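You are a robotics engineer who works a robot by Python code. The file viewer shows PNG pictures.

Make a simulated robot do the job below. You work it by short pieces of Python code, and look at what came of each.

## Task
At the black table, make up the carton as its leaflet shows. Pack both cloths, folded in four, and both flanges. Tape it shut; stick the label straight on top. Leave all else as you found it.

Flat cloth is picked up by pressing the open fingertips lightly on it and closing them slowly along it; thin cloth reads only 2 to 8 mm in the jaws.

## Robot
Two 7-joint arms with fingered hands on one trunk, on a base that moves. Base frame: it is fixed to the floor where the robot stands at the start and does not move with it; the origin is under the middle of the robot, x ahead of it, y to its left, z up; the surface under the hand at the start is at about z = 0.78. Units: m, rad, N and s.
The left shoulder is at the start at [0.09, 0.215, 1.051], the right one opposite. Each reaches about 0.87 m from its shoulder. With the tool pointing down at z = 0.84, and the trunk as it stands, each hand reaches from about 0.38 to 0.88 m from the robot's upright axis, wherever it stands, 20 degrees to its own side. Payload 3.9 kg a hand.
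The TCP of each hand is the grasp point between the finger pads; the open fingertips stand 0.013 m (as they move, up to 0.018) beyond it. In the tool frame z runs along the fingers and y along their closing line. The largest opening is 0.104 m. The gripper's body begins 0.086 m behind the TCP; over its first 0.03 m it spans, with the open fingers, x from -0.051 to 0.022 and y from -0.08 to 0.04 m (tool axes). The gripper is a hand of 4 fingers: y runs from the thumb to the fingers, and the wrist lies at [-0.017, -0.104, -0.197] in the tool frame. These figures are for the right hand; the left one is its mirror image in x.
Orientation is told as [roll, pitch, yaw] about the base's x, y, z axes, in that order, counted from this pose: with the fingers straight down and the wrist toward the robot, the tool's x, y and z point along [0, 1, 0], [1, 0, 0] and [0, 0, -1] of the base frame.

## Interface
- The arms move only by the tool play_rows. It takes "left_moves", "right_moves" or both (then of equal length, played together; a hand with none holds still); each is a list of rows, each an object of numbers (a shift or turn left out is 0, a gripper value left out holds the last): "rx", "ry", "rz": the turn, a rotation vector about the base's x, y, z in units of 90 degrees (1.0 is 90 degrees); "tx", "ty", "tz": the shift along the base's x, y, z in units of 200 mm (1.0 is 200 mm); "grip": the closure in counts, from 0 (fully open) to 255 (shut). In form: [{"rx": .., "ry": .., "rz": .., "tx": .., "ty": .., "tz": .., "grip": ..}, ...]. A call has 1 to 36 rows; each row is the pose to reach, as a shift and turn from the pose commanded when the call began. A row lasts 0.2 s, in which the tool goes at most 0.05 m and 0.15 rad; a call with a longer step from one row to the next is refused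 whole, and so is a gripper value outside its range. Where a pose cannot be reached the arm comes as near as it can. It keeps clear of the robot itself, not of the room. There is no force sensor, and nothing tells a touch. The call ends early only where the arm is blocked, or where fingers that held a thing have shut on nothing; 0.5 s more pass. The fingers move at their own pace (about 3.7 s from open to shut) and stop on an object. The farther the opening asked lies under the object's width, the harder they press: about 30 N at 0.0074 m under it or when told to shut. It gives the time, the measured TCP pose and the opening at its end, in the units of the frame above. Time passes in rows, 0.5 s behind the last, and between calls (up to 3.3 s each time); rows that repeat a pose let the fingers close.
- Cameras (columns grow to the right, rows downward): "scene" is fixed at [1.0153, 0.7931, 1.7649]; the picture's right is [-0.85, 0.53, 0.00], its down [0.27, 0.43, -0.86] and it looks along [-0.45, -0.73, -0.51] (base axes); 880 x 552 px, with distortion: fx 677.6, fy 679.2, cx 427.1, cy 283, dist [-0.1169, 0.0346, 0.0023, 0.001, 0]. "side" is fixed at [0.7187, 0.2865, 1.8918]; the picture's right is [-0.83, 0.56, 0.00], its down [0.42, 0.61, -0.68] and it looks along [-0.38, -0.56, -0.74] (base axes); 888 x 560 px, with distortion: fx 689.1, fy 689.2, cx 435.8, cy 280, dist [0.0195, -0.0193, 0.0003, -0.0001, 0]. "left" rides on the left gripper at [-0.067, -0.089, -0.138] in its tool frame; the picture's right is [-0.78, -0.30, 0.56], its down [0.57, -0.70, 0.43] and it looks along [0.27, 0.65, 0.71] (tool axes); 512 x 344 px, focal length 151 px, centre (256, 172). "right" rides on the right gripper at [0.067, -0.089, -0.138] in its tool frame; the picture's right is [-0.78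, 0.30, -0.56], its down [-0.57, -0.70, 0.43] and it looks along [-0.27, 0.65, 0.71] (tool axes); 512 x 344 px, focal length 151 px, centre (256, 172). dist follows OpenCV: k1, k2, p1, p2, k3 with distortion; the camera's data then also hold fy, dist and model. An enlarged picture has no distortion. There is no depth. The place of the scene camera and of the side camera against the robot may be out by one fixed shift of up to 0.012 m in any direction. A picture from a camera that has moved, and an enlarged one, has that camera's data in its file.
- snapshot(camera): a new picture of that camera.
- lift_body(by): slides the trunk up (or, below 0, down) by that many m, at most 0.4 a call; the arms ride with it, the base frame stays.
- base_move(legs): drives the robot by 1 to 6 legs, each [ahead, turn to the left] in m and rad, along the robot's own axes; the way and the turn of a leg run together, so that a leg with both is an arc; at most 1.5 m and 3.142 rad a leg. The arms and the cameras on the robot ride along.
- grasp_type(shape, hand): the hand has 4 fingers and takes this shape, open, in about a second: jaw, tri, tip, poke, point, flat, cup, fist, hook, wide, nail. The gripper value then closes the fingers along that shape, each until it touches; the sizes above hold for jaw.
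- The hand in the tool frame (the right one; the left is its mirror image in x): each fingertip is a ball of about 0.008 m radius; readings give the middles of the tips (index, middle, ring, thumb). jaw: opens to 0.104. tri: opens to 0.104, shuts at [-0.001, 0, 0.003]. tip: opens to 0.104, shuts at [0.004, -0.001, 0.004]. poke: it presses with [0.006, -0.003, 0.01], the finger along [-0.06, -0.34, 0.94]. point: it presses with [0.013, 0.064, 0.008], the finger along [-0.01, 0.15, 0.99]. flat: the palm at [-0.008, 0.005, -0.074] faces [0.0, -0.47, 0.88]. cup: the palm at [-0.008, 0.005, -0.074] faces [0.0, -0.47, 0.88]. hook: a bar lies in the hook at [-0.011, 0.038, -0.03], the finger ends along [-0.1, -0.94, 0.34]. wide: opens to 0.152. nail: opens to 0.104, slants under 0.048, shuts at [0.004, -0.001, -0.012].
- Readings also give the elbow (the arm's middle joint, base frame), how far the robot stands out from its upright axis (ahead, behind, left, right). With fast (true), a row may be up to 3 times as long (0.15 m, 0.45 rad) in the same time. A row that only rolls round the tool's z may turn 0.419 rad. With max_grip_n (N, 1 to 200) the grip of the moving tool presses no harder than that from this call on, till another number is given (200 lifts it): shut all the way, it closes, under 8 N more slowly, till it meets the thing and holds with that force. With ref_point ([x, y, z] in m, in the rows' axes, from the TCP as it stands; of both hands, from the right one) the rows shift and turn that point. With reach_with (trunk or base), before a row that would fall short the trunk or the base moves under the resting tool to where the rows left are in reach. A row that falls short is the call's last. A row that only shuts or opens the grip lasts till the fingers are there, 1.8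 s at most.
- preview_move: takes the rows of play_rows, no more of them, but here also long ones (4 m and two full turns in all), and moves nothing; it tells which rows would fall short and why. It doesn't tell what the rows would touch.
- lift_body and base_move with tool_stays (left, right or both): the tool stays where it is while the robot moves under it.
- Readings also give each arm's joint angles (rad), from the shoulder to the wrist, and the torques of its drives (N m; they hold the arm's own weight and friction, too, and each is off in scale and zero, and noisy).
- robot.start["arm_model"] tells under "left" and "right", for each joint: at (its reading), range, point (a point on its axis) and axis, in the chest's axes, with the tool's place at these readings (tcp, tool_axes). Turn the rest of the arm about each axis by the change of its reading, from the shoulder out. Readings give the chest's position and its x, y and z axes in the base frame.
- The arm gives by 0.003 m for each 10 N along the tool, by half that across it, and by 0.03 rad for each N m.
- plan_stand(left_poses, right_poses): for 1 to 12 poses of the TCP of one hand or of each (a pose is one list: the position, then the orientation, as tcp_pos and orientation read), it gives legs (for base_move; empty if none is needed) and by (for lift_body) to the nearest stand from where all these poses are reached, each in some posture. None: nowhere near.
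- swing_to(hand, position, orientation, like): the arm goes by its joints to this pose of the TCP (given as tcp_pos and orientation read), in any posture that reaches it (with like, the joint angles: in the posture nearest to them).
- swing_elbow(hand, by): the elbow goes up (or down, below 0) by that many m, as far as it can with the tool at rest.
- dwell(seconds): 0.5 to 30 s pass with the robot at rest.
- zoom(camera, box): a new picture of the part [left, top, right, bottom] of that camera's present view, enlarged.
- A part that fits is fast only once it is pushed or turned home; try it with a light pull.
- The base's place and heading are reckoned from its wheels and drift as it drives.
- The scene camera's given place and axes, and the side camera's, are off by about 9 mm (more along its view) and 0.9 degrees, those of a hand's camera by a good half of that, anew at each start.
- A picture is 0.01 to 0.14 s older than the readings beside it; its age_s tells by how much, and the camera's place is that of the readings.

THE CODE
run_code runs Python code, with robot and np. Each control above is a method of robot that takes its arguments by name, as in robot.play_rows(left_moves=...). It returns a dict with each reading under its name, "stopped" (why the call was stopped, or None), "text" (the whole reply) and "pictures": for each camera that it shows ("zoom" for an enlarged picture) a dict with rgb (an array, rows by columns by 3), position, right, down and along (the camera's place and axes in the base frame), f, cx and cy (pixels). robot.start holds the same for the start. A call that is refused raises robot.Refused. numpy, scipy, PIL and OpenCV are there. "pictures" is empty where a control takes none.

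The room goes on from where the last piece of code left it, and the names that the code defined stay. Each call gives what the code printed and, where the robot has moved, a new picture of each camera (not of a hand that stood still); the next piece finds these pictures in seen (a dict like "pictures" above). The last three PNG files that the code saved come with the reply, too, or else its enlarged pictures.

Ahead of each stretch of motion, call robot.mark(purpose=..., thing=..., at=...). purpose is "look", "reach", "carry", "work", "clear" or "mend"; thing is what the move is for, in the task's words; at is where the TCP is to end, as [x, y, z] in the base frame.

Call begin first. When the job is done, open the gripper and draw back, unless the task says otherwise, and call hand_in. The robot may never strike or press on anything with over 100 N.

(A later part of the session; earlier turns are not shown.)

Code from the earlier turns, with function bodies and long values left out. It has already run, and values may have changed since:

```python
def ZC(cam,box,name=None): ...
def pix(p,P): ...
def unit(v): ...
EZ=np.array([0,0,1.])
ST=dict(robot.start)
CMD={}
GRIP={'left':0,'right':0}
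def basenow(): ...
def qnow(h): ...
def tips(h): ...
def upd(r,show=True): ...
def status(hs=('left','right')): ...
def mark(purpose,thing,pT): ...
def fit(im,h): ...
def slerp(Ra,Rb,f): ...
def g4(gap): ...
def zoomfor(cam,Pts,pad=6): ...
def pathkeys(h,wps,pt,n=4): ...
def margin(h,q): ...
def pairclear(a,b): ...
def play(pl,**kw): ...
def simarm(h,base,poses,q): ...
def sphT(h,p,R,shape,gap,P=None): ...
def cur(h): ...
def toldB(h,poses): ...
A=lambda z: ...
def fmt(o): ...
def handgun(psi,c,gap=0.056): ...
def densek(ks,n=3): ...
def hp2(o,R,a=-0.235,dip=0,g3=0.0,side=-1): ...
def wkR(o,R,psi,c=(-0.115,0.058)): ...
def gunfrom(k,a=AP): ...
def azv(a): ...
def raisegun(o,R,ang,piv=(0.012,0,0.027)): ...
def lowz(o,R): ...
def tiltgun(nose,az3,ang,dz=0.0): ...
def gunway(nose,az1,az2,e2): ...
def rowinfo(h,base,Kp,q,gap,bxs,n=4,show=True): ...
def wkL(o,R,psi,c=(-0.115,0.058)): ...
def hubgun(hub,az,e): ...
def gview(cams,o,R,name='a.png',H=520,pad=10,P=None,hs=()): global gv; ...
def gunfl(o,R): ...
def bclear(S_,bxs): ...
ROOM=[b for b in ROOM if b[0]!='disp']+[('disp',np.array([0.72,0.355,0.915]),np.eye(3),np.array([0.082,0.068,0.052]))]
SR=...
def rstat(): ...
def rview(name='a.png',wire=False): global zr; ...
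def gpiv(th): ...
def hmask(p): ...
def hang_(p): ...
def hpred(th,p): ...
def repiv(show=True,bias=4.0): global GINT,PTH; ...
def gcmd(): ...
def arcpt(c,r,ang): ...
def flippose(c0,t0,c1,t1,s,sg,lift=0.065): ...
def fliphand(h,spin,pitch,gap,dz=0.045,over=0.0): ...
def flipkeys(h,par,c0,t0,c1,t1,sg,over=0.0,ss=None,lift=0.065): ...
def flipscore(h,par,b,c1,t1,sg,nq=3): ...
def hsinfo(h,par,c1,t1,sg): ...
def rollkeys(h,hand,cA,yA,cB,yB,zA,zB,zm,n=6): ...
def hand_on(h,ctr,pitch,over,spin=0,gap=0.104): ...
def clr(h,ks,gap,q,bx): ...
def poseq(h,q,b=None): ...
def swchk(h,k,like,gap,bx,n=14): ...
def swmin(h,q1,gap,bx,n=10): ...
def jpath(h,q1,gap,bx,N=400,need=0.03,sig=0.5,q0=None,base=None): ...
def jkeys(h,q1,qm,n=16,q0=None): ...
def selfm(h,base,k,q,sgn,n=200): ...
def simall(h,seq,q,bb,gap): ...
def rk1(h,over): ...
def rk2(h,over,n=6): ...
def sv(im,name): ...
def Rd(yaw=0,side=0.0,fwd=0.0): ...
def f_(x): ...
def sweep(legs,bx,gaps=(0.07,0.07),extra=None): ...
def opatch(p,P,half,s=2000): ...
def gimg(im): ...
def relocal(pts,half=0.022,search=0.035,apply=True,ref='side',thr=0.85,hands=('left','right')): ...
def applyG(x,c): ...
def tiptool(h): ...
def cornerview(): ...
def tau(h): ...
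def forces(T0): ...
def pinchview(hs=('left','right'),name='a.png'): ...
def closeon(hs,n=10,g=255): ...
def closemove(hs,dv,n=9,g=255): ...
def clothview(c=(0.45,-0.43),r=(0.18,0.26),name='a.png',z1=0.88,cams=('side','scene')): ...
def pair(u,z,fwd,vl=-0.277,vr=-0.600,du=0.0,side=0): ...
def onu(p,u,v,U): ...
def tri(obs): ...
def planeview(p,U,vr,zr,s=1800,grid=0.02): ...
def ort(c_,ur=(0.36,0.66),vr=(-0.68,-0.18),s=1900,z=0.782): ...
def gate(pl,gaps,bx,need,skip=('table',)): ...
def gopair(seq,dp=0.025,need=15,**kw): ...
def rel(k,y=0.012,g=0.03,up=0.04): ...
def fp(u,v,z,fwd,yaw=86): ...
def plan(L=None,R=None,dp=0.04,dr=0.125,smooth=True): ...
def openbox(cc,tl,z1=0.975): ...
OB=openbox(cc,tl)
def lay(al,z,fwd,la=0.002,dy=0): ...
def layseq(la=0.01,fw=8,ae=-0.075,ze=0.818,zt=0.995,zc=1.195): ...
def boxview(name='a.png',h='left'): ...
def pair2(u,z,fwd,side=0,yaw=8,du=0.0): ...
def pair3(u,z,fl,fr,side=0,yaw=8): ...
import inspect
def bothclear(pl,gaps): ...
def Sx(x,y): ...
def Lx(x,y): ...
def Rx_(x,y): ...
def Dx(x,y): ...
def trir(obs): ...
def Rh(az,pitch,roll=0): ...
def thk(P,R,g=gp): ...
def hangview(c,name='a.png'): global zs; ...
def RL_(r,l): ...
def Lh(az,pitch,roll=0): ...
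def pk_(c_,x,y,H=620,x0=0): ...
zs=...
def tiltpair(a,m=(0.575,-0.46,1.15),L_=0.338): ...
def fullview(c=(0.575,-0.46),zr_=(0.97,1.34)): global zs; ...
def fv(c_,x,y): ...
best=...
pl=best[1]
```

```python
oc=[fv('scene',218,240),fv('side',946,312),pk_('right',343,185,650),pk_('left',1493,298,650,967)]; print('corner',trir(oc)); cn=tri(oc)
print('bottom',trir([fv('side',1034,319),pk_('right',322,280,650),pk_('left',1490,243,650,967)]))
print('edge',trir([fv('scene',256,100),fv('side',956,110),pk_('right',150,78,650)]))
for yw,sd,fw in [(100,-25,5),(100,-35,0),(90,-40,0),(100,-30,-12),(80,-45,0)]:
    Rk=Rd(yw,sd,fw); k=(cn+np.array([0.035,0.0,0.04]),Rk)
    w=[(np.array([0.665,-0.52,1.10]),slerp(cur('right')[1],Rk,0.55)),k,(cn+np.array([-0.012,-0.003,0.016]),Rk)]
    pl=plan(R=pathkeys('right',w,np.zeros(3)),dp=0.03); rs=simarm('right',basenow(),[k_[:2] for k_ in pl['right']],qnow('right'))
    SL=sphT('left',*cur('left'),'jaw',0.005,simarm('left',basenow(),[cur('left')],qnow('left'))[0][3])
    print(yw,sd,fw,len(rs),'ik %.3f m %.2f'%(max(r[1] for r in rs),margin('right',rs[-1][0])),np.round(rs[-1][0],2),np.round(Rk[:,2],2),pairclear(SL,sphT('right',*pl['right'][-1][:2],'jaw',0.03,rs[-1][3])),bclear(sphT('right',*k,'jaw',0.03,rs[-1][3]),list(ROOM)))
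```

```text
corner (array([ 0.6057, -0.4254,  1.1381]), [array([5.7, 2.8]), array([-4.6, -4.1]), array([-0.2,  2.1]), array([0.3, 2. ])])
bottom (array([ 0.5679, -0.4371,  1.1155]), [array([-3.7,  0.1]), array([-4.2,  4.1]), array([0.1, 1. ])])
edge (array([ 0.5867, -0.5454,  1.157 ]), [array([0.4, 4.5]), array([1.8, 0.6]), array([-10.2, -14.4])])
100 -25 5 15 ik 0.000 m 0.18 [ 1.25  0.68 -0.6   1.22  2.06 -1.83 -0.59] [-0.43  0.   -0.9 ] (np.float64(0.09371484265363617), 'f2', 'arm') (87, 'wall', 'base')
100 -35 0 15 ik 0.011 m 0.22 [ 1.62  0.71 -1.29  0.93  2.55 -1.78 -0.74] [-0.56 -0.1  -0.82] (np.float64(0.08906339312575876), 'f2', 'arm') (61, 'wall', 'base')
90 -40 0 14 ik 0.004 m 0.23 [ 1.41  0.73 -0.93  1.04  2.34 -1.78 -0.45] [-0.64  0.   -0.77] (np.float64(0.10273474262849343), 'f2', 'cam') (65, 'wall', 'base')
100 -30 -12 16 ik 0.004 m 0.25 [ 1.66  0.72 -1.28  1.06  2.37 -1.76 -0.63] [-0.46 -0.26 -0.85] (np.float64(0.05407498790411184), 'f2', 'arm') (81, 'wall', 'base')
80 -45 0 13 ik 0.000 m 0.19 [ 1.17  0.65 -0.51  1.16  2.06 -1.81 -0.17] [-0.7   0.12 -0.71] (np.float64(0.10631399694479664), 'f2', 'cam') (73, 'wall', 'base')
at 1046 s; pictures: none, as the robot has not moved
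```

```python
Rk=Rd(95,-32,3); pp=np.array([0.584,-0.431,1.147])+np.array([0.0017,0,-0.0017]); g=g4(0.036)
w=[(np.array([0.665,-0.51,1.09]),slerp(cur('right')[1],Rk,0.55),g),(pp+np.array([0.062,0.0,0.006]),Rk,g)]
pl=plan(R=pathkeys('right',w,np.zeros(3)),dp=0.03)
if gate(pl,0.036,list(ROOM)+list(OB),15):
    mark('mend','beige cloth',pp); play(pl)
    z1=ZC('right',[170,130,320,280]); print(np.round(np.array(pix(z1,np.array([cn,pp]))).T*560/344))
    pl=plan(R=[(pp+np.array([0.03,0.003,0.003]),Rk,g),(pp,Rk,g)],dp=0.015); play(pl); status(('right',)); print(np.round(tips('right'),4))
    zs['side']=zoomfor('side',cn+np.array([[a*0.06,b*0.06,z] for a in(-1,1) for b in(-1,1) for z in (-0.04,0.05)]),pad=2)
    sv(np.hstack([fit(A(z1),560),fit(A(ZC('right',[170,130,320,280])),560)]),'a.png'); sv(fit(A(zs['side']),560),'b.png')
```

```text
right n 13 ik 0.000 m 0.05 (62, 'wall', 'arm', 10) [ 1.6  0.4 -0.9  0.4  2.1 -2.  -0.9]
[[349. 237.]
 [289. 216.]]
t 1056.3 base [ 0.031 -0.398  0.084  1.24 ]
right tcp [ 0.5841 -0.4307  1.1466] err [-1.7  0.3  1.2] mm [ 0.2 -0.2 -0.1] gap 0.0339 q [ 1.21  0.68 -0.59  1.23  2.07 -1.83 -0.46] tau [20.59, 4.87, 8.42, 2.77, 0.34, 0.3, 0.0]
[[ 0.5714 -0.4054  1.1495]
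 [ 0.5887 -0.4055  1.1389]
 [ 0.609  -0.401   1.1305]
 [ 0.5848 -0.4568  1.1424]]
at 1057 s; pictures: scene, right, side, a.png, b.png
```

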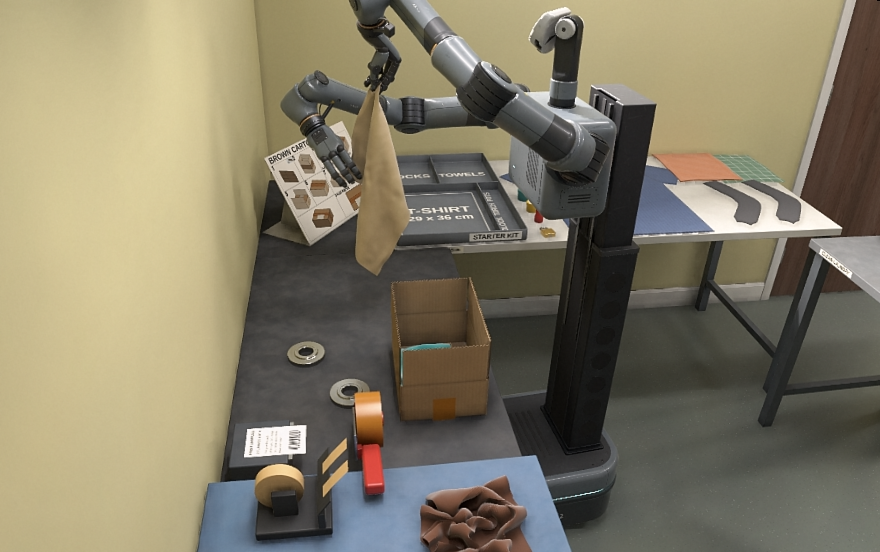

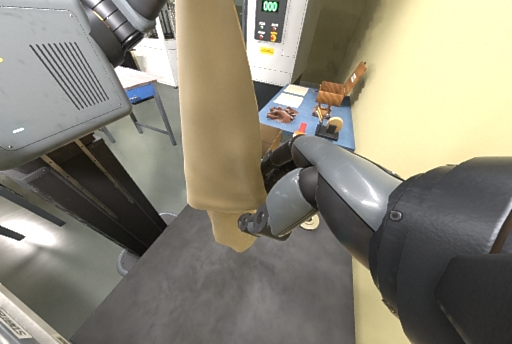

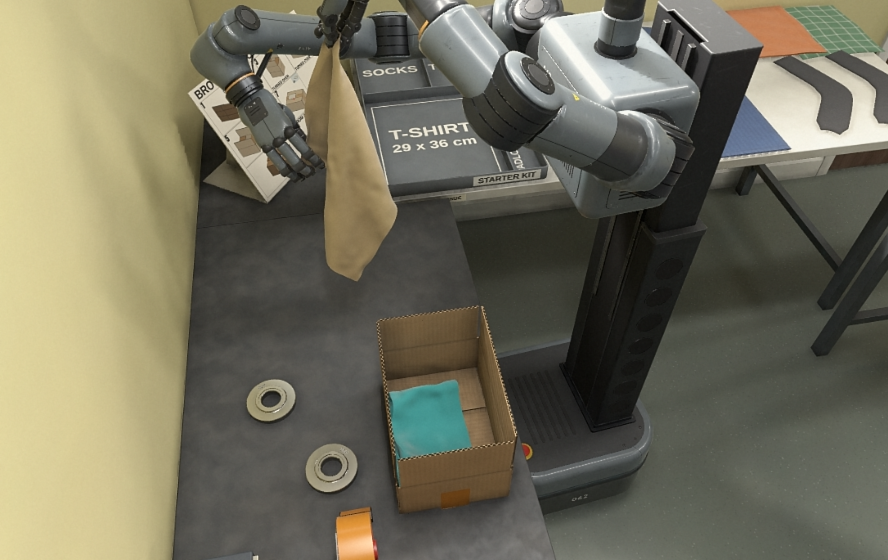

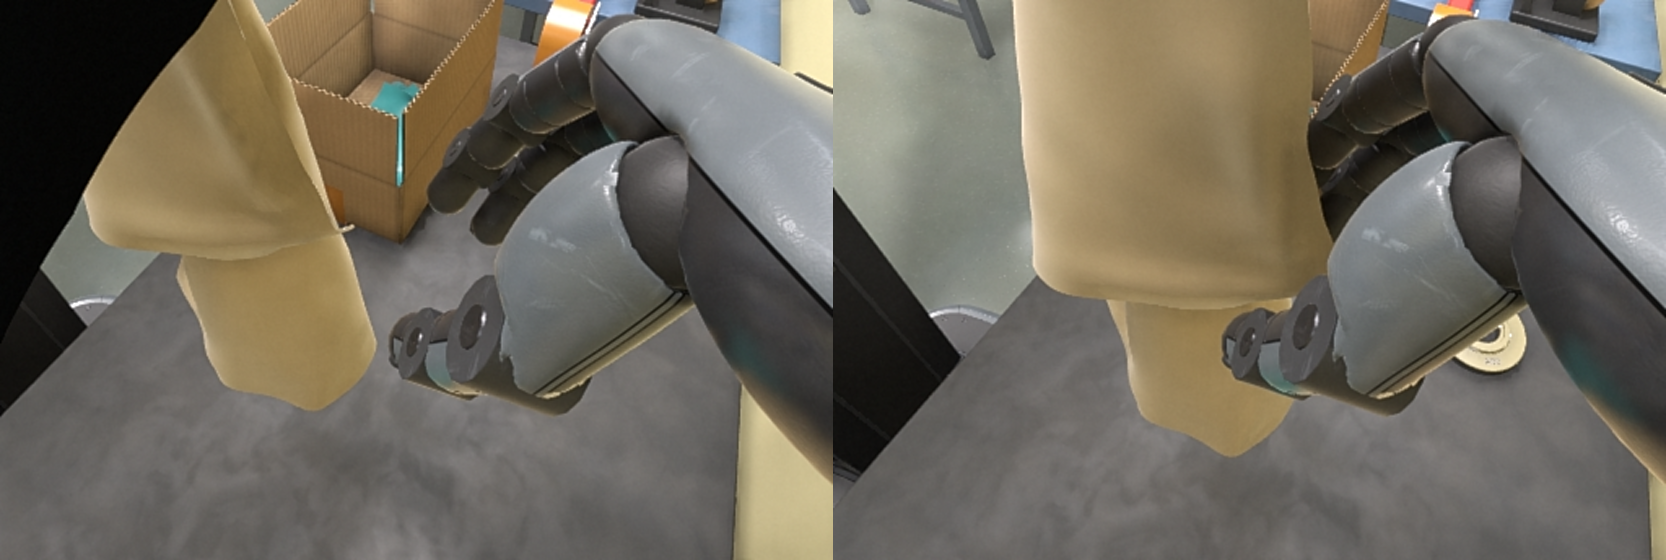

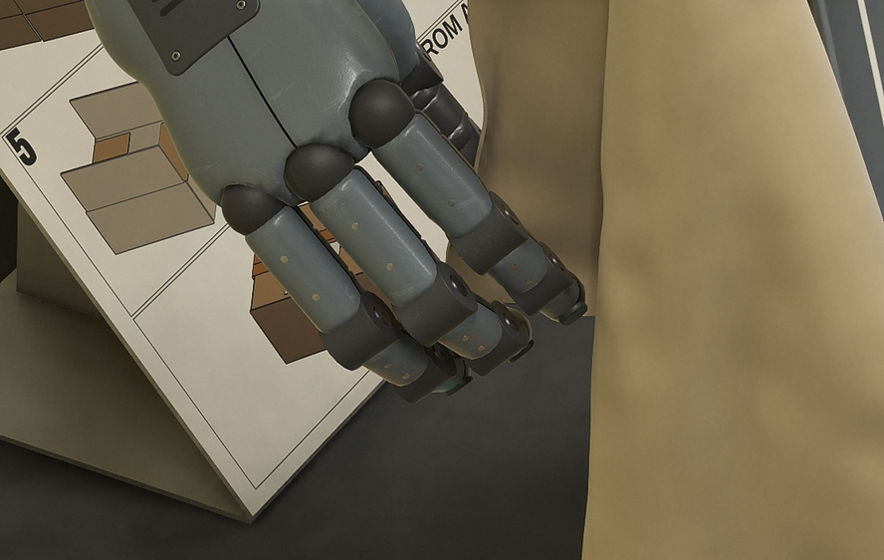

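```python
closemove(['right'],{'right':[-0.001,0,0.003]},n=7); print(ST['right_finger_gap'])
pL,RL=cur('left'); pR,RR=cur('right'); print(np.linalg.norm(pL-pR))
EL=(np.array([0.445,-0.35,1.225]),Rd(-92,-5,-8)); ER=(np.array([0.655,-0.36,1.225]),Rd(80,8,8))
wL=[];wR=[]
for w_ in (0.33,0.66,1):
    m=(pL+pR)/2*(1-w_)+(EL[0]+ER[0])/2*w_; d=unit(unit(pR-pL)*(1-w_)+unit(ER[0]-EL[0])*w_); L_=0.212-0.01*np.sin(np.pi*w_)
    wL.append((m-d*L_/2,slerp(RL,EL[1],w_))); wR.append((m+d*L_/2,slerp(RR,ER[1],w_)))
pl=plan(pathkeys('left',wL,np.zeros(3)),pathkeys('right',wR,np.zeros(3)),dp=0.02)
print(bothclear(pl,{'left':0.005,'right':0.005}))
if gate(pl,0.005,list(ROOM)+list(OB),15):
    mark('mend','beige cloth',ER[0]); play(pl); status()
```

```text
0.007
0.21858344067211113
(86, 'f2', 'cam', 9)
left n 10 ik 0.000 m 0.34 (282, 'wallR', 'th', 9) [ 1.7  1.2 -1.1  2.2  2.2 -1.2 -0.3]
right n 10 ik 0.000 m 0.21 (132, 'wall', 'arm', 0) [ 1.3  0.8 -0.7  1.6  1.6 -1.3 -0.3]
t 1062.8 base [ 0.03  -0.398  0.084  1.24 ]
left tcp [ 0.4426 -0.35    1.2268] err [-1.6 -0.   1.9] mm [-0.1 -0.2 -0.1] gap 0.0 q [ 1.96  1.26 -1.29  2.15  2.3  -1.13 -0.41] tau [12.12, 1.54, 6.96, -1.3, 0.16, 0.47, -0.01]
right tcp [ 0.6534 -0.3593  1.227 ] err [-2.6  0.8  1.9] mm [ 0.  -0.2  0.1] gap 0.0024 q [ 1.28  0.76 -0.62  1.62  1.55 -1.34 -0.3 ] tau [18.42, 6.54, 10.43, 0.35, -1.54, 1.29, -0.06]
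at 1063 s; pictures: scene, right, left, side
```

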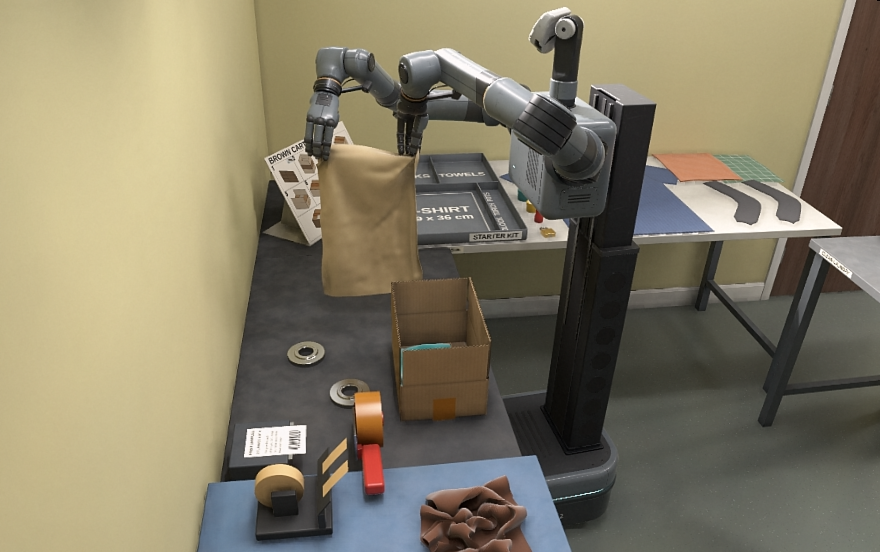

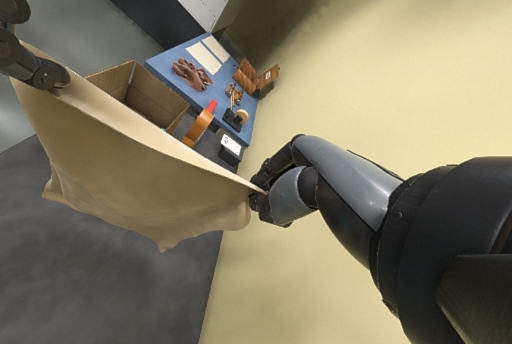

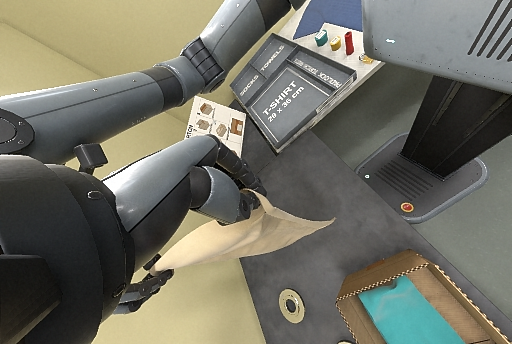

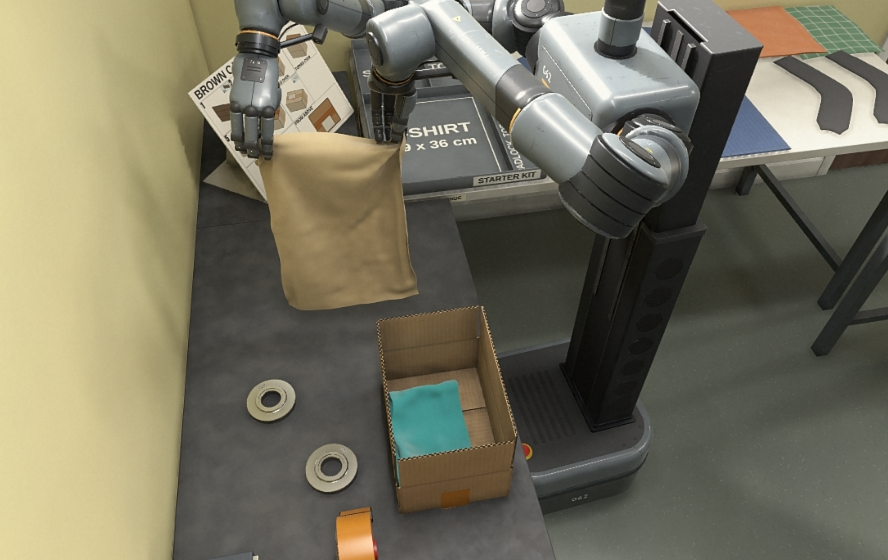

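```python
def layflat(uL,yl,sl,yr,sr,du=0.212):
    pts=[(-0.30,1.21,0.0),(-0.246,1.185,0.1),(-0.262,1.148,0.2),(-0.37,1.045,0.5),(-0.49,0.93,0.8),(-0.585,0.84,1),(-0.630,0.803,1)]
    RL,RR=cur('left')[1],cur('right')[1]; wl=[];wr=[]
    for i,(v,z,w_) in enumerate(pts):
        u=uL if i else (uL+0.445)/2
        wl.append((np.array([u,v,z]),slerp(RL,Rd(yl,sl,0),w_))); wr.append((np.array([u+du,v-0.004,z]),slerp(RR,Rd(yr,sr,5),min(1,0.5+w_))))
    return plan(pathkeys('left',wl,np.zeros(3)),pathkeys('right',wr,np.zeros(3)),dp=0.025)
for a in [(0.50,-85,-6,65,5),(0.50,-80,-10,55,5),(0.515,-85,-10,55,5),(0.50,-85,-12,35,0)]:
    pl=layflat(*a); print(a,bothclear(pl,{'left':0.02,'right':0.005}))
    for h in pl:
        rs=simarm(h,basenow(),[k[:2] for k in pl[h]],qnow(h)); print('  ',h,len(rs),'ik %.3f m %.2f'%(max(r[1] for r in rs),min(margin(h,r[0]) for r in rs)),np.round(rs[-1][0],1),min(bclear(sphT(h,*k[:2],'jaw',0.005,r[3]),[b for b in list(ROOM)+list(OB) if b[0]!='table']) for k,r in zip(pl[h],rs)),np.round([r[0][5] for r in rs][::4],1))
```

```text
(0.5, -85, -6, 65, 5) (62, 'f2', 'cam', 13)
   left 29 ik 0.000 m 0.35 [ 1.1  0.  -1.6  1.2  1.1 -0.6 -0. ] (36, 'white', 'f0') [-1.1 -1.2 -1.1 -0.9 -0.8 -0.7 -0.7 -0.6]
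   right 29 ik 0.000 m 0.69 [ 0.7  0.8 -0.7  1.1  1.7 -0.9 -1.1] (60, 'leaf', 'th') [-1.3 -1.2 -1.1 -1.  -1.  -0.9 -0.8 -0.9]
(0.5, -80, -10, 55, 5) (48, 'f2', 'cam', 13)
   left 29 ik 0.000 m 0.31 [ 1.1  0.  -1.6  1.3  0.8 -0.6  0.2] (36, 'white', 'f0') [-1.1 -1.2 -1.  -0.9 -0.8 -0.7 -0.7 -0.6]
   right 29 ik 0.000 m 0.70 [ 0.7  0.9 -0.8  1.2  1.6 -0.7 -0.8] (65, 'leaf', 'th') [-1.3 -1.2 -1.1 -1.  -0.9 -0.8 -0.7 -0.7]
(0.515, -85, -10, 55, 5) (48, 'f2', 'cam', 13)
   left 29 ik 0.000 m 0.38 [ 1.1  0.  -1.6  1.2  1.  -0.6 -0. ] (46, 'white', 'f0') [-1.1 -1.2 -1.1 -0.9 -0.8 -0.7 -0.7 -0.6]
   right 29 ik 0.000 m 0.69 [ 0.7  0.8 -0.8  1.1  1.6 -0.7 -0.9] (60, 'leaf', 'th') [-1.3 -1.2 -1.1 -1.  -0.9 -0.8 -0.7 -0.7]
(0.5, -85, -12, 35, 0) (40, 'f2', 'cam', 9)
   left 29 ik 0.000 m 0.31 [ 1.1  0.  -1.6  1.3  0.8 -0.6  0.1] (32, 'white', 'f0') [-1.1 -1.2 -1.  -0.9 -0.8 -0.7 -0.7 -0.6]
   right 29 ik 0.000 m 0.70 [ 0.7  1.  -1.   1.4  1.3 -0.5 -0.1] (64, 'leaf', 'f2') [-1.3 -1.2 -1.1 -1.1 -0.9 -0.8 -0.6 -0.5]
at 1063 s; pictures: none, as the robot has not moved
```

```python
pl=layflat(0.515,-85,-8,62,5)
if gate(pl,0.005,list(ROOM)+list(OB),15):
    mark('mend','beige cloth',pl['right'][-1][0]); play(pl); status()
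    clothview(c=(0.62,-0.45),r=(0.15,0.23),name='a.png',z1=0.83)
    sv(np.hstack([fit(ort('scene',(0.45,0.80),(-0.70,-0.18),1700),560),fit(ort('side',(0.45,0.80),(-0.70,-0.18),1700),560)]),'b.png')
```

```text
left n 29 ik 0.000 m 0.38 (48, 'white', 'f0', 28) [ 1.2  0.  -1.6  1.2  1.1 -0.6 -0.1]
right n 29 ik 0.000 m 0.69 (56, 'leaf', 'th', 28) [ 0.7  0.8 -0.7  1.   1.7 -0.9 -1.1]
t 1072.0 base [ 0.03  -0.399  0.084  1.24 ]
left tcp [ 0.5137 -0.6286  0.8055] err [-1.   1.3  2.8] mm [-0.1  0.1 -0.1] gap 0.0 q [ 1.38  0.01 -1.82  1.22  1.23 -0.39  0.12] tau [12.58, -1.79, 7.0, 5.15, -0.4, 1.18, 0.03]
right tcp [ 0.7242 -0.6337  0.8038] err [-2.8  0.3  0.8] mm [ 0.1 -0.1  0.2] gap 0.0024 q [ 0.7   0.8  -0.71  1.04  1.66 -0.86 -1.08] tau [20.17, 9.33, 9.28, 3.75, -0.53, 1.53, 0.01]
at 1072 s; pictures: scene, right, left, side, a.png, b.png
```

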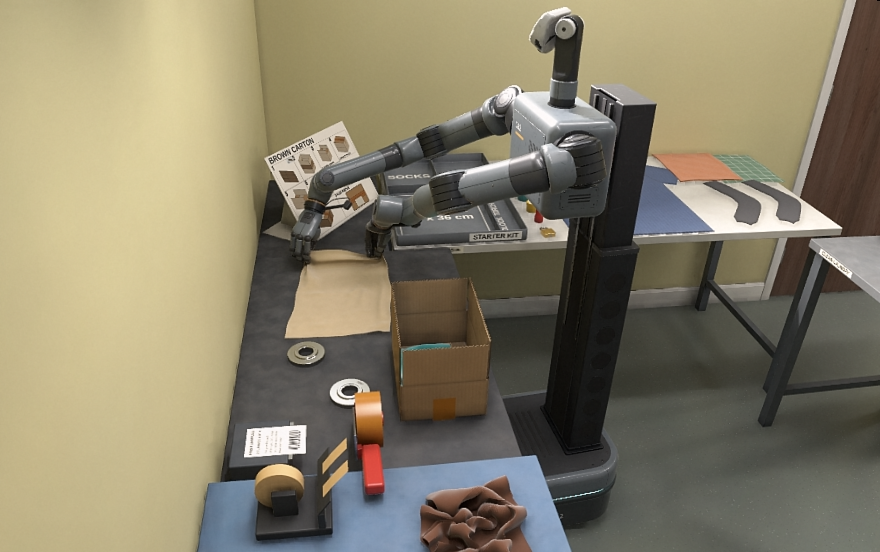

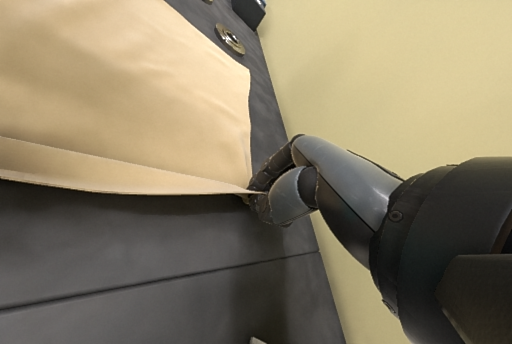

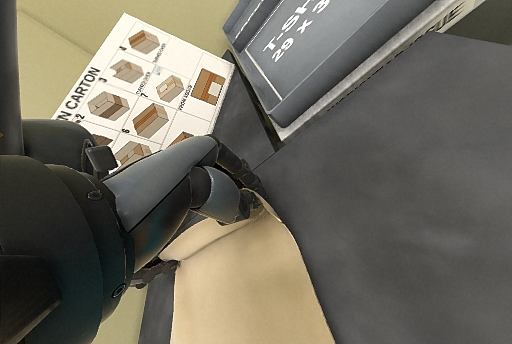

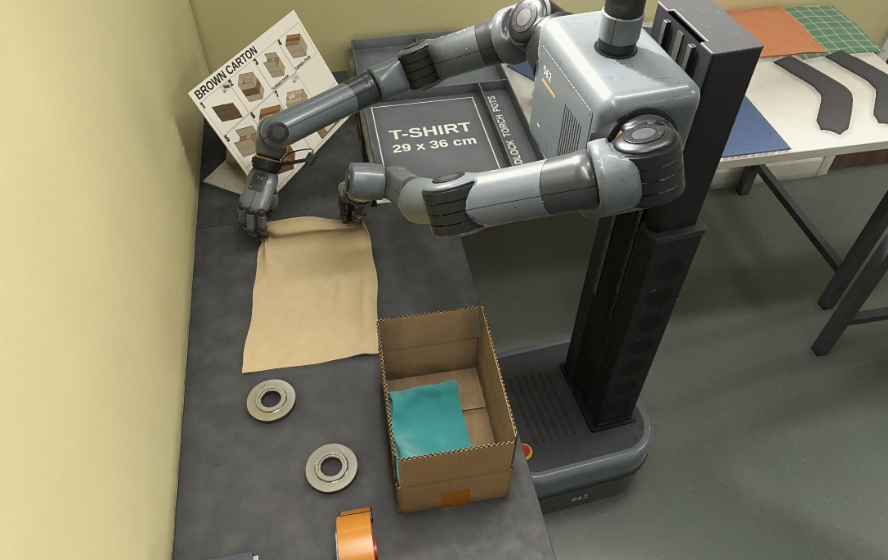

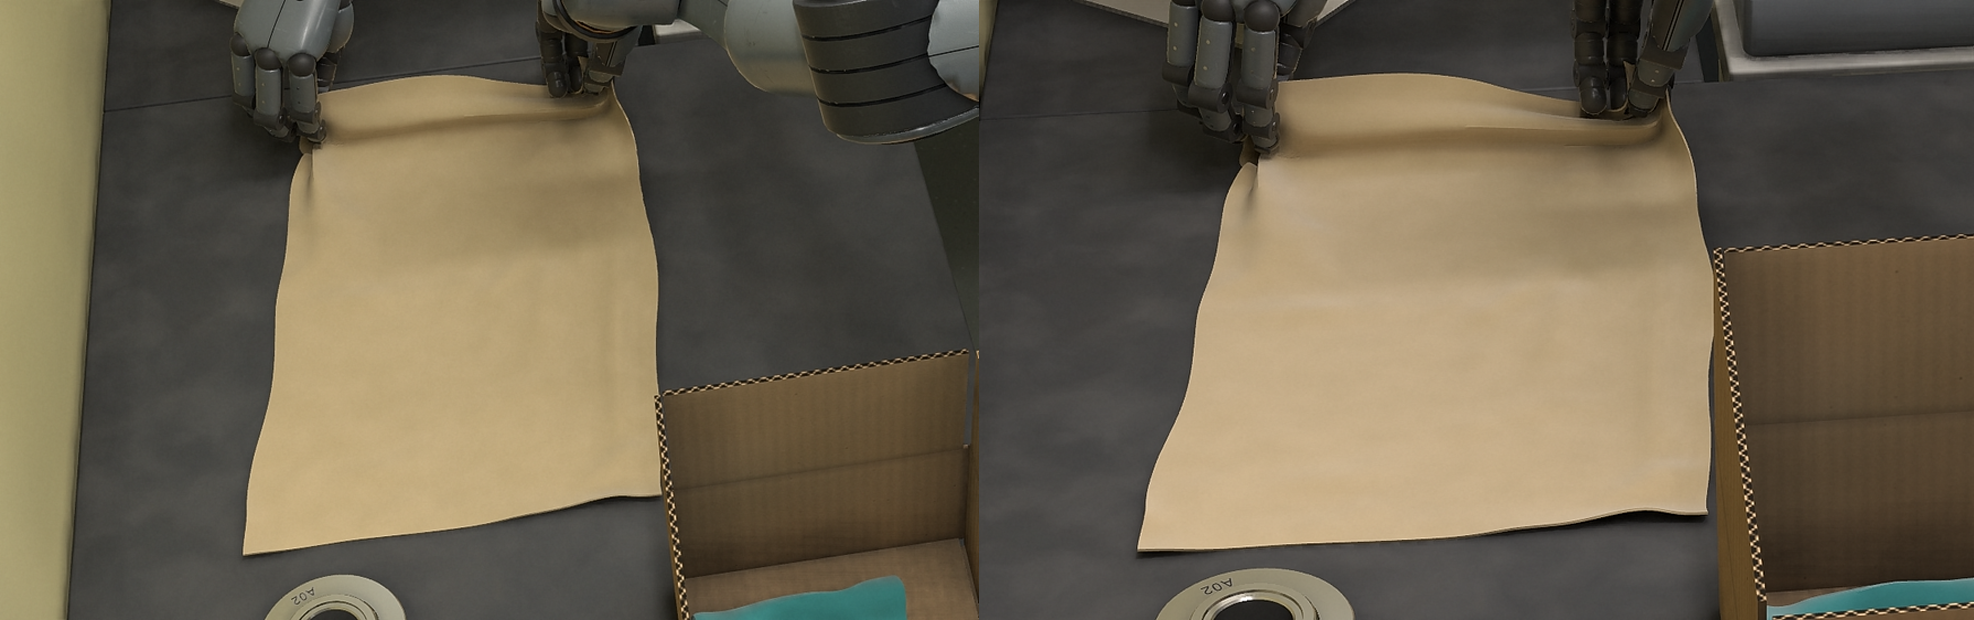

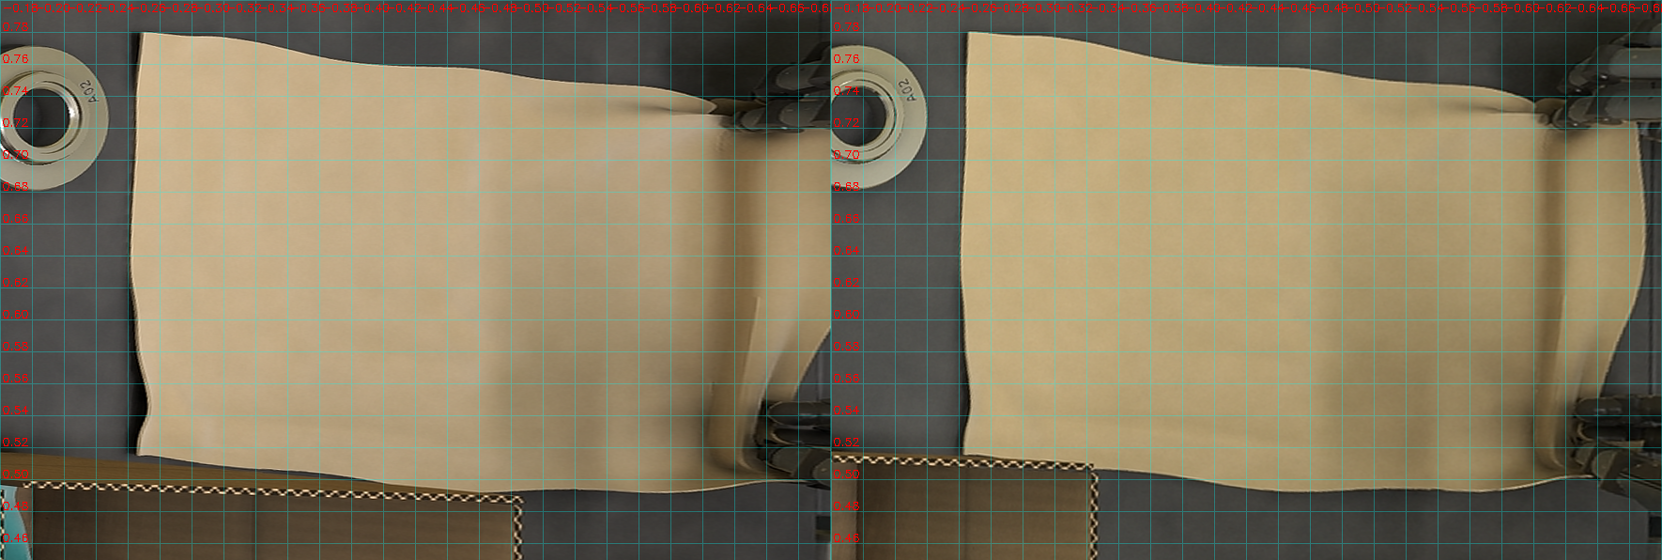

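```python
pL,RL=cur('left'); g=g4(0.044)
ks=[(pL+np.array([-0.002,-0.018,-0.003])*w_,RL,255+(g4(0.022)-255)*w_) for w_ in (0.2,0.4,0.6,0.8,1)]
KL=(np.array([0.757,-0.274,0.815]),Rd(-4,0,3),g)
w=[(pL+np.array([-0.002,-0.02,0.04]),RL,g4(0.026)),(np.array([0.56,-0.53,0.90]),Rd(-62,-4,2),g4(0.036)),(np.array([0.68,-0.37,0.89]),Rd(-25,0,3),g),KL]
c0=CMD['left']; g0=GRIP['left']
from scipy.interpolate import PchipInterpolator
def via(h,pre,w,dp=0.035,dr=0.125):
    """rows 'pre' as they are, then a smooth path through w"""
    c0,g0=CMD[h],GRIP[h]
    try:
        CMD[h]=toldB(h,*pre[-1][:2]); GRIP[h]=pre[-1][2]
        p2=plan(**{('L' if h=='left' else 'R'):pathkeys(h,w,np.zeros(3))},dp=dp,dr=dr)
    finally: CMD[h],GRIP[h]=c0,g0
    return {h:list(pre)+list(p2[h])}
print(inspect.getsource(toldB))
pl=via('left',ks,w)
rs=simarm('left',basenow(),[k[:2] for k in pl['left']]+[(np.array([0.757,-0.274,0.789]),KL[1])]*2,qnow('left')); print(np.round(rs[-1][0],2),rs[-1][1],np.round([r[0][4:6] for r in rs][::3],1).tolist())
SR=sphT('right',*cur('right'),'jaw',0.005,simarm('right',basenow(),[cur('right')],qnow('right'))[0][3]); print(min(pairclear(SR,sphT('left',*k[:2],'jaw',0.04,r[3])) for k,r in zip(pl['left'],rs)))
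ok=gate(pl,0.04,list(ROOM)+list(OB),15)
```

```text
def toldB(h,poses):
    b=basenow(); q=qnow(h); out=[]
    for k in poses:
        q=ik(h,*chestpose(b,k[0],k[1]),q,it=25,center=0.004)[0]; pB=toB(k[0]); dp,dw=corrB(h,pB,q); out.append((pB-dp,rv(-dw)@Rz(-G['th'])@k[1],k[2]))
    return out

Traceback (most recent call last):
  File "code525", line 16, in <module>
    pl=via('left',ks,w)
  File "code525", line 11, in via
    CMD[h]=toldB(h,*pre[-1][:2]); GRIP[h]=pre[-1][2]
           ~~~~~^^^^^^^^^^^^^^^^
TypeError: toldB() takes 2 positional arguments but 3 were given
at 1072 s; pictures: none, as the robot has not moved
```

```python
def via(h,pre,w,dp=0.035,dr=0.125):
    """rows 'pre' as they are, then a smooth path through w"""
    c0,g0=CMD[h],GRIP[h]
    try:
        CMD[h]=toldB(h,[pre[-1]])[0][:2]; GRIP[h]=pre[-1][2]
        p2=plan(**{('L' if h=='left' else 'R'):pathkeys(h,w,np.zeros(3))},dp=dp,dr=dr)
    finally: CMD[h],GRIP[h]=c0,g0
    return {h:list(pre)+list(p2[h])}
pl=via('left',ks,w)
rs=simarm('left',basenow(),[k[:2] for k in pl['left']]+[(np.array([0.757,-0.274,0.789]),KL[1])]*2,qnow('left')); print(np.round(rs[-1][0],2),rs[-1][1],np.round([r[0][4:6] for r in rs][::3],1).tolist())
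SR=sphT('right',*cur('right'),'jaw',0.005,simarm('right',basenow(),[cur('right')],qnow('right'))[0][3]); print(min(pairclear(SR,sphT('left',*k[:2],'jaw',0.04,r[3])) for k,r in zip(pl['left'],rs)))
print(bclear(sphT('left',np.array([0.757,-0.274,0.789]),KL[1],'jaw',0.04,rs[-1][3]),list(OB)))
if gate(pl,0.04,list(ROOM)+list(OB),15) and rs[-1][1]<0.002:
    mark('reach','beige cloth',KL[0]); play(pl); status(); print(np.round(tips('left'),4))
    sv(np.hstack([fit(ort('left',(0.68,0.83),(-0.35,-0.20),3500),560),fit(ort('scene',(0.45,0.80),(-0.70,-0.18),1700),560)]),'b.png')
```

```text
[ 0.98  0.35 -1.31  0.87  0.58 -0.63  1.  ] 4.211564950890434e-06 [[1.2, -0.4], [1.2, -0.5], [1.1, -0.6], [0.9, -0.7], [0.8, -0.8], [0.7, -0.8], [0.7, -0.8], [0.6, -0.7]]
(np.float64(0.02616507586396737), 'cam', 'f2')
(-1, 'wallR', 'arm')
left n 22 ik 0.000 m 0.34 (15, 'wallR', 'arm', 21) [ 1.   0.4 -1.3  1.   0.6 -0.7  1. ]
t 1076.9 base [ 0.03  -0.398  0.084  1.239]
left tcp [ 0.7542 -0.2737  0.817 ] err [-3.1  0.3  1.7] mm [ 0.  -0.3 -0.1] gap 0.0437 q [ 1.03  0.46 -1.38  1.02  0.6  -0.69  1.08] tau [18.57, 3.29, 5.91, 4.02, -1.28, 0.7, -0.12]
right tcp [ 0.7255 -0.6339  0.8047] err [-1.5  0.1  1.7] mm [0.2 0.1 0.1] gap 0.0024 q [ 0.71  0.79 -0.71  1.04  1.66 -0.86 -1.08] tau [18.15, 8.03, 7.98, 3.12, -0.12, 0.37, 0.03]
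[[ 0.7833 -0.2842  0.8141]
 [ 0.7851 -0.2643  0.8143]
 [ 0.785  -0.2443  0.8172]
 [ 0.7234 -0.2718  0.812 ]]
at 1077 s; pictures: scene, left, side, b.png
```

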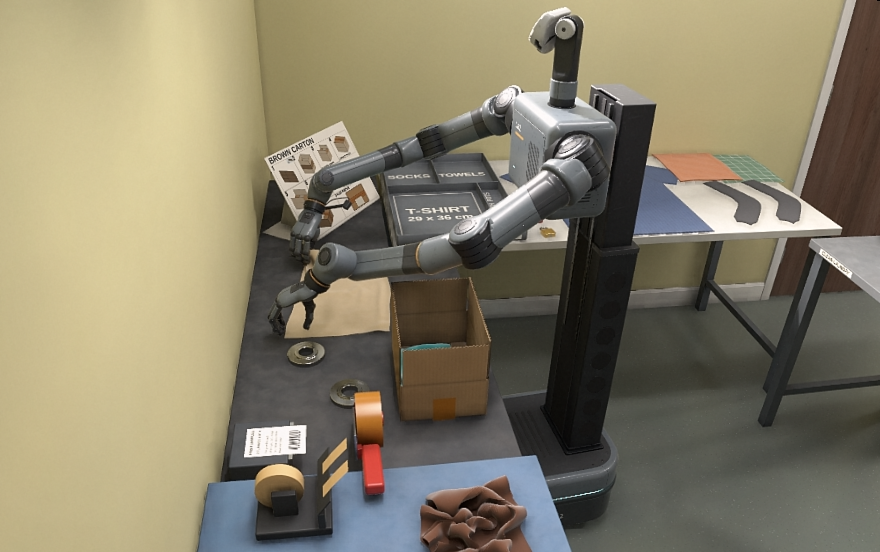

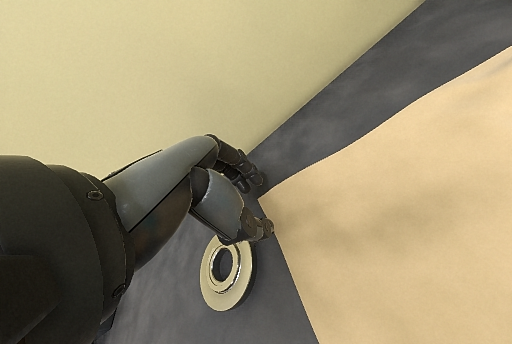

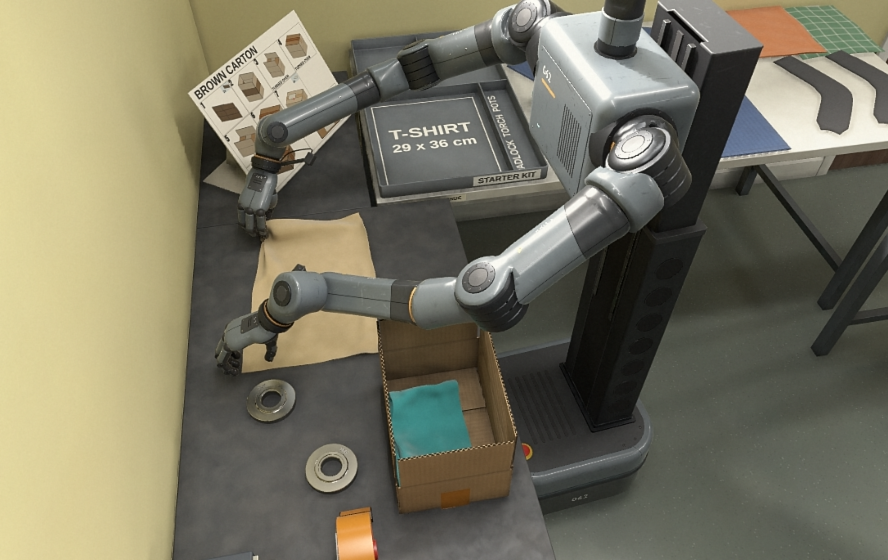

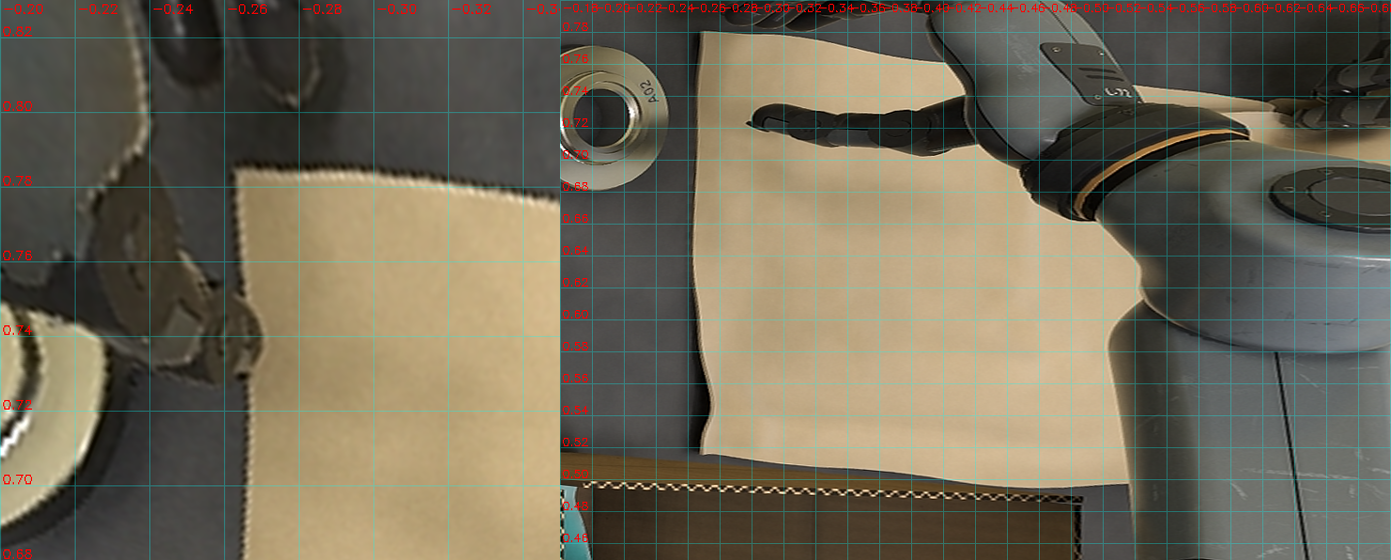

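```python
mark('reach','beige cloth',[0.77,-0.287,0.79])
upd(robot.swing_elbow(hand='left',by=0.07)); print(np.round(qnow('left'),2))
T0={'left':tau('left')}; Rk=Rd(-4,0,2); kk=(np.array([0.7705,-0.288,0.789]),Rk); g=g4(0.044)
pl={'left':[(np.array([0.765,-0.283,0.805]),Rk,g),(np.array([0.770,-0.287,0.796]),Rk,g),(kk[0]+EZ*0.002,Rk,g),kk+(g,)]}
if gate(pl,0.044,list(ROOM)+list(OB),15):
    play(pl); forces(T0); print(np.round(tips('left'),4))
    a1=fit(A(ZC('left',[190,120,350,260])),560)
    mark('work','beige cloth',kk[0]); closemove(['left'],{'left':[-0.010,0,0.0]},n=11); forces(T0); print(np.round(tips('left'),4), np.round(basenow(),3))
    sv(np.hstack([a1,fit(A(ZC('left',[190,120,350,260])),560)]),'a.png')
```

```text
[ 1.33  0.48 -1.96  1.06  0.78 -0.48  1.48]
left n 4 ik 0.000 m 0.63 (28, 'wallF', 'arm', 3) [ 1.2  0.3 -1.8  0.7  1.  -0.5  1.2]
left F [  8.8  -1.5 -12.9] err [-2.5  0.3  6.3] z 0.7952 gap 0.0444
[[ 0.7969 -0.2982  0.7914]
 [ 0.7987 -0.2783  0.7918]
 [ 0.7987 -0.2583  0.7948]
 [ 0.7371 -0.2848  0.7927]]
left F [ 3.7 -0.6 -7.9] err [-1.3  0.1  4.7] z 0.7932 gap 0.0024
[[ 0.7655 -0.2949  0.7913]
 [ 0.768  -0.2773  0.7902]
 [ 0.7657 -0.2583  0.7923]
 [ 0.7611 -0.2873  0.795 ]] [ 0.03  -0.399  0.084  1.239]
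at 1084 s; pictures: scene, left, side, a.png
```

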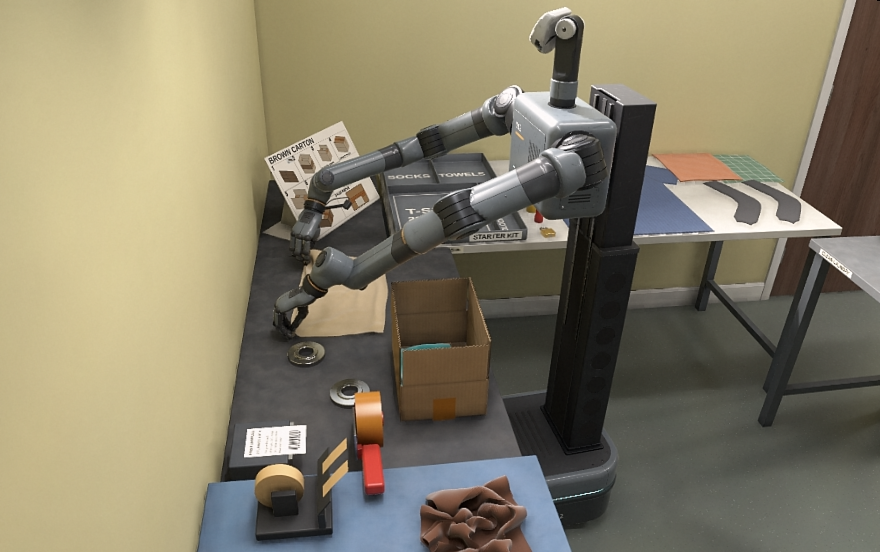

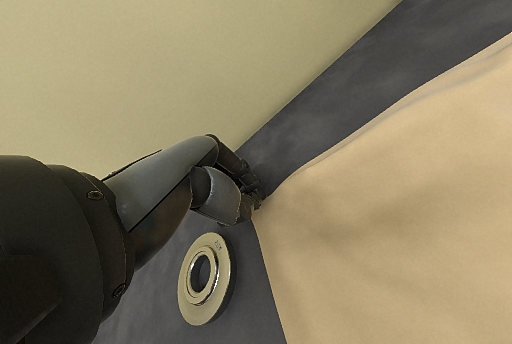

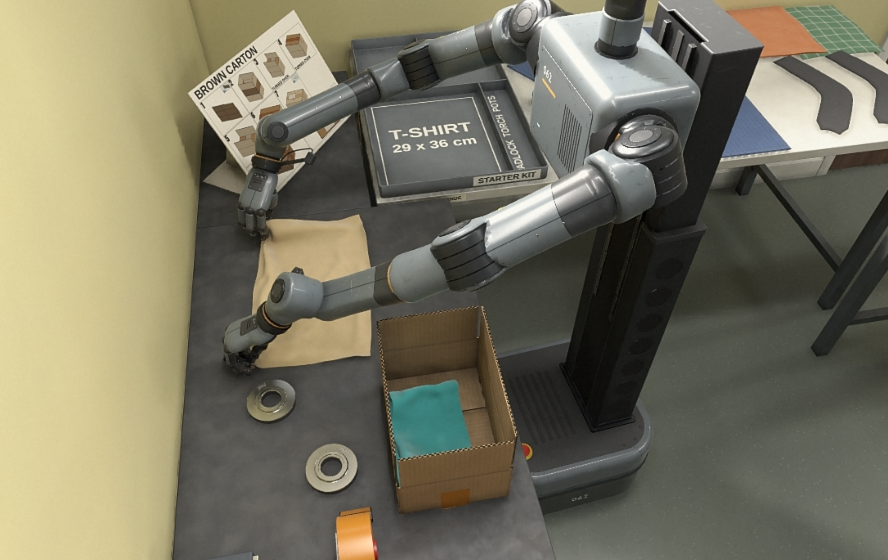

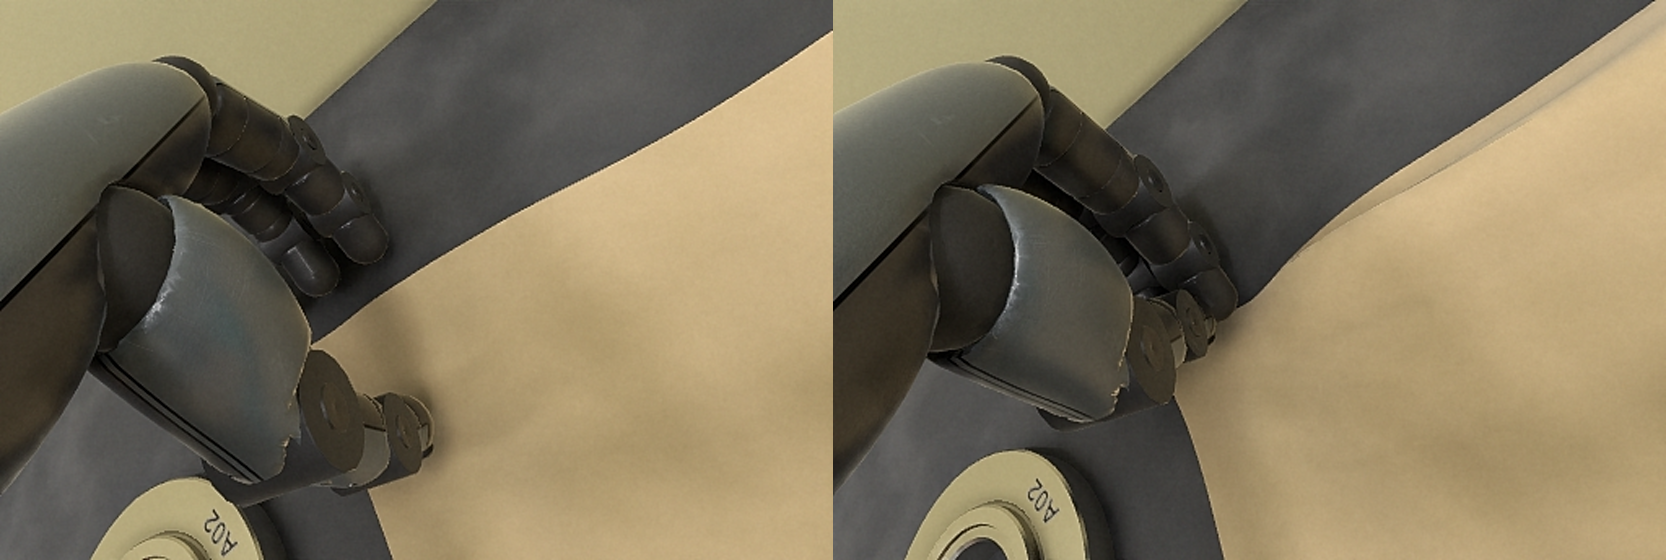

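```python
def pr4(d,z,fl,fr,yr): return (np.array([0.760-d,-0.290,z]),Rd(-2,0,fl)),(np.array([0.727-d*1.01,-0.634,z+0.004]),Rd(yr,0,fr))
sq=[pr4(0.004,0.815,2,5,56),pr4(0.03,0.848,2,4,42)]
pl=plan(pathkeys('left',[s[0] for s in sq],np.zeros(3)),pathkeys('right',[s[1] for s in sq],np.zeros(3)),dp=0.018)
if gate(pl,0.005,list(ROOM)+list(OB),15):
    mark('work','beige cloth',sq[-1][0][0]); play(pl); status(); pinchview(name='a.png')
    sv(fit(ort('side',(0.45,0.80),(-0.70,-0.18),1700),560),'b.png')
```

```text
left n 5 ik 0.000 m 0.66 (30, 'wallF', 'arm', 0) [ 1.3  0.6 -1.7  1.3  0.7 -0.7  1.4]
right n 5 ik 0.000 m 1.00 (58, 'leaf', 'th', 0) [ 0.6  1.  -0.8  1.5  1.3 -0.7 -0.3]
t 1085.6 base [ 0.031 -0.398  0.084  1.239]
left tcp [ 0.7275 -0.29    0.8501] err [-2.3 -0.   2.3] mm [-0.1 -0.1 -0.3] gap 0.0014 q [ 1.4   0.59 -1.93  1.3   0.75 -0.62  1.56] tau [19.45, 4.46, 6.36, 0.31, -0.94, 0.47, -0.21]
right tcp [ 0.6961 -0.6341  0.8532] err [-0.6 -0.1  1.2] mm [ 0.1 -0.1 -0. ] gap 0.0021 q [ 0.59  1.05 -0.78  1.51  1.36 -0.69 -0.28] tau [16.15, 8.63, 10.47, 2.52, -0.52, 0.65, 0.01]
at 1086 s; pictures: scene, right, left, side, a.png, b.png
```

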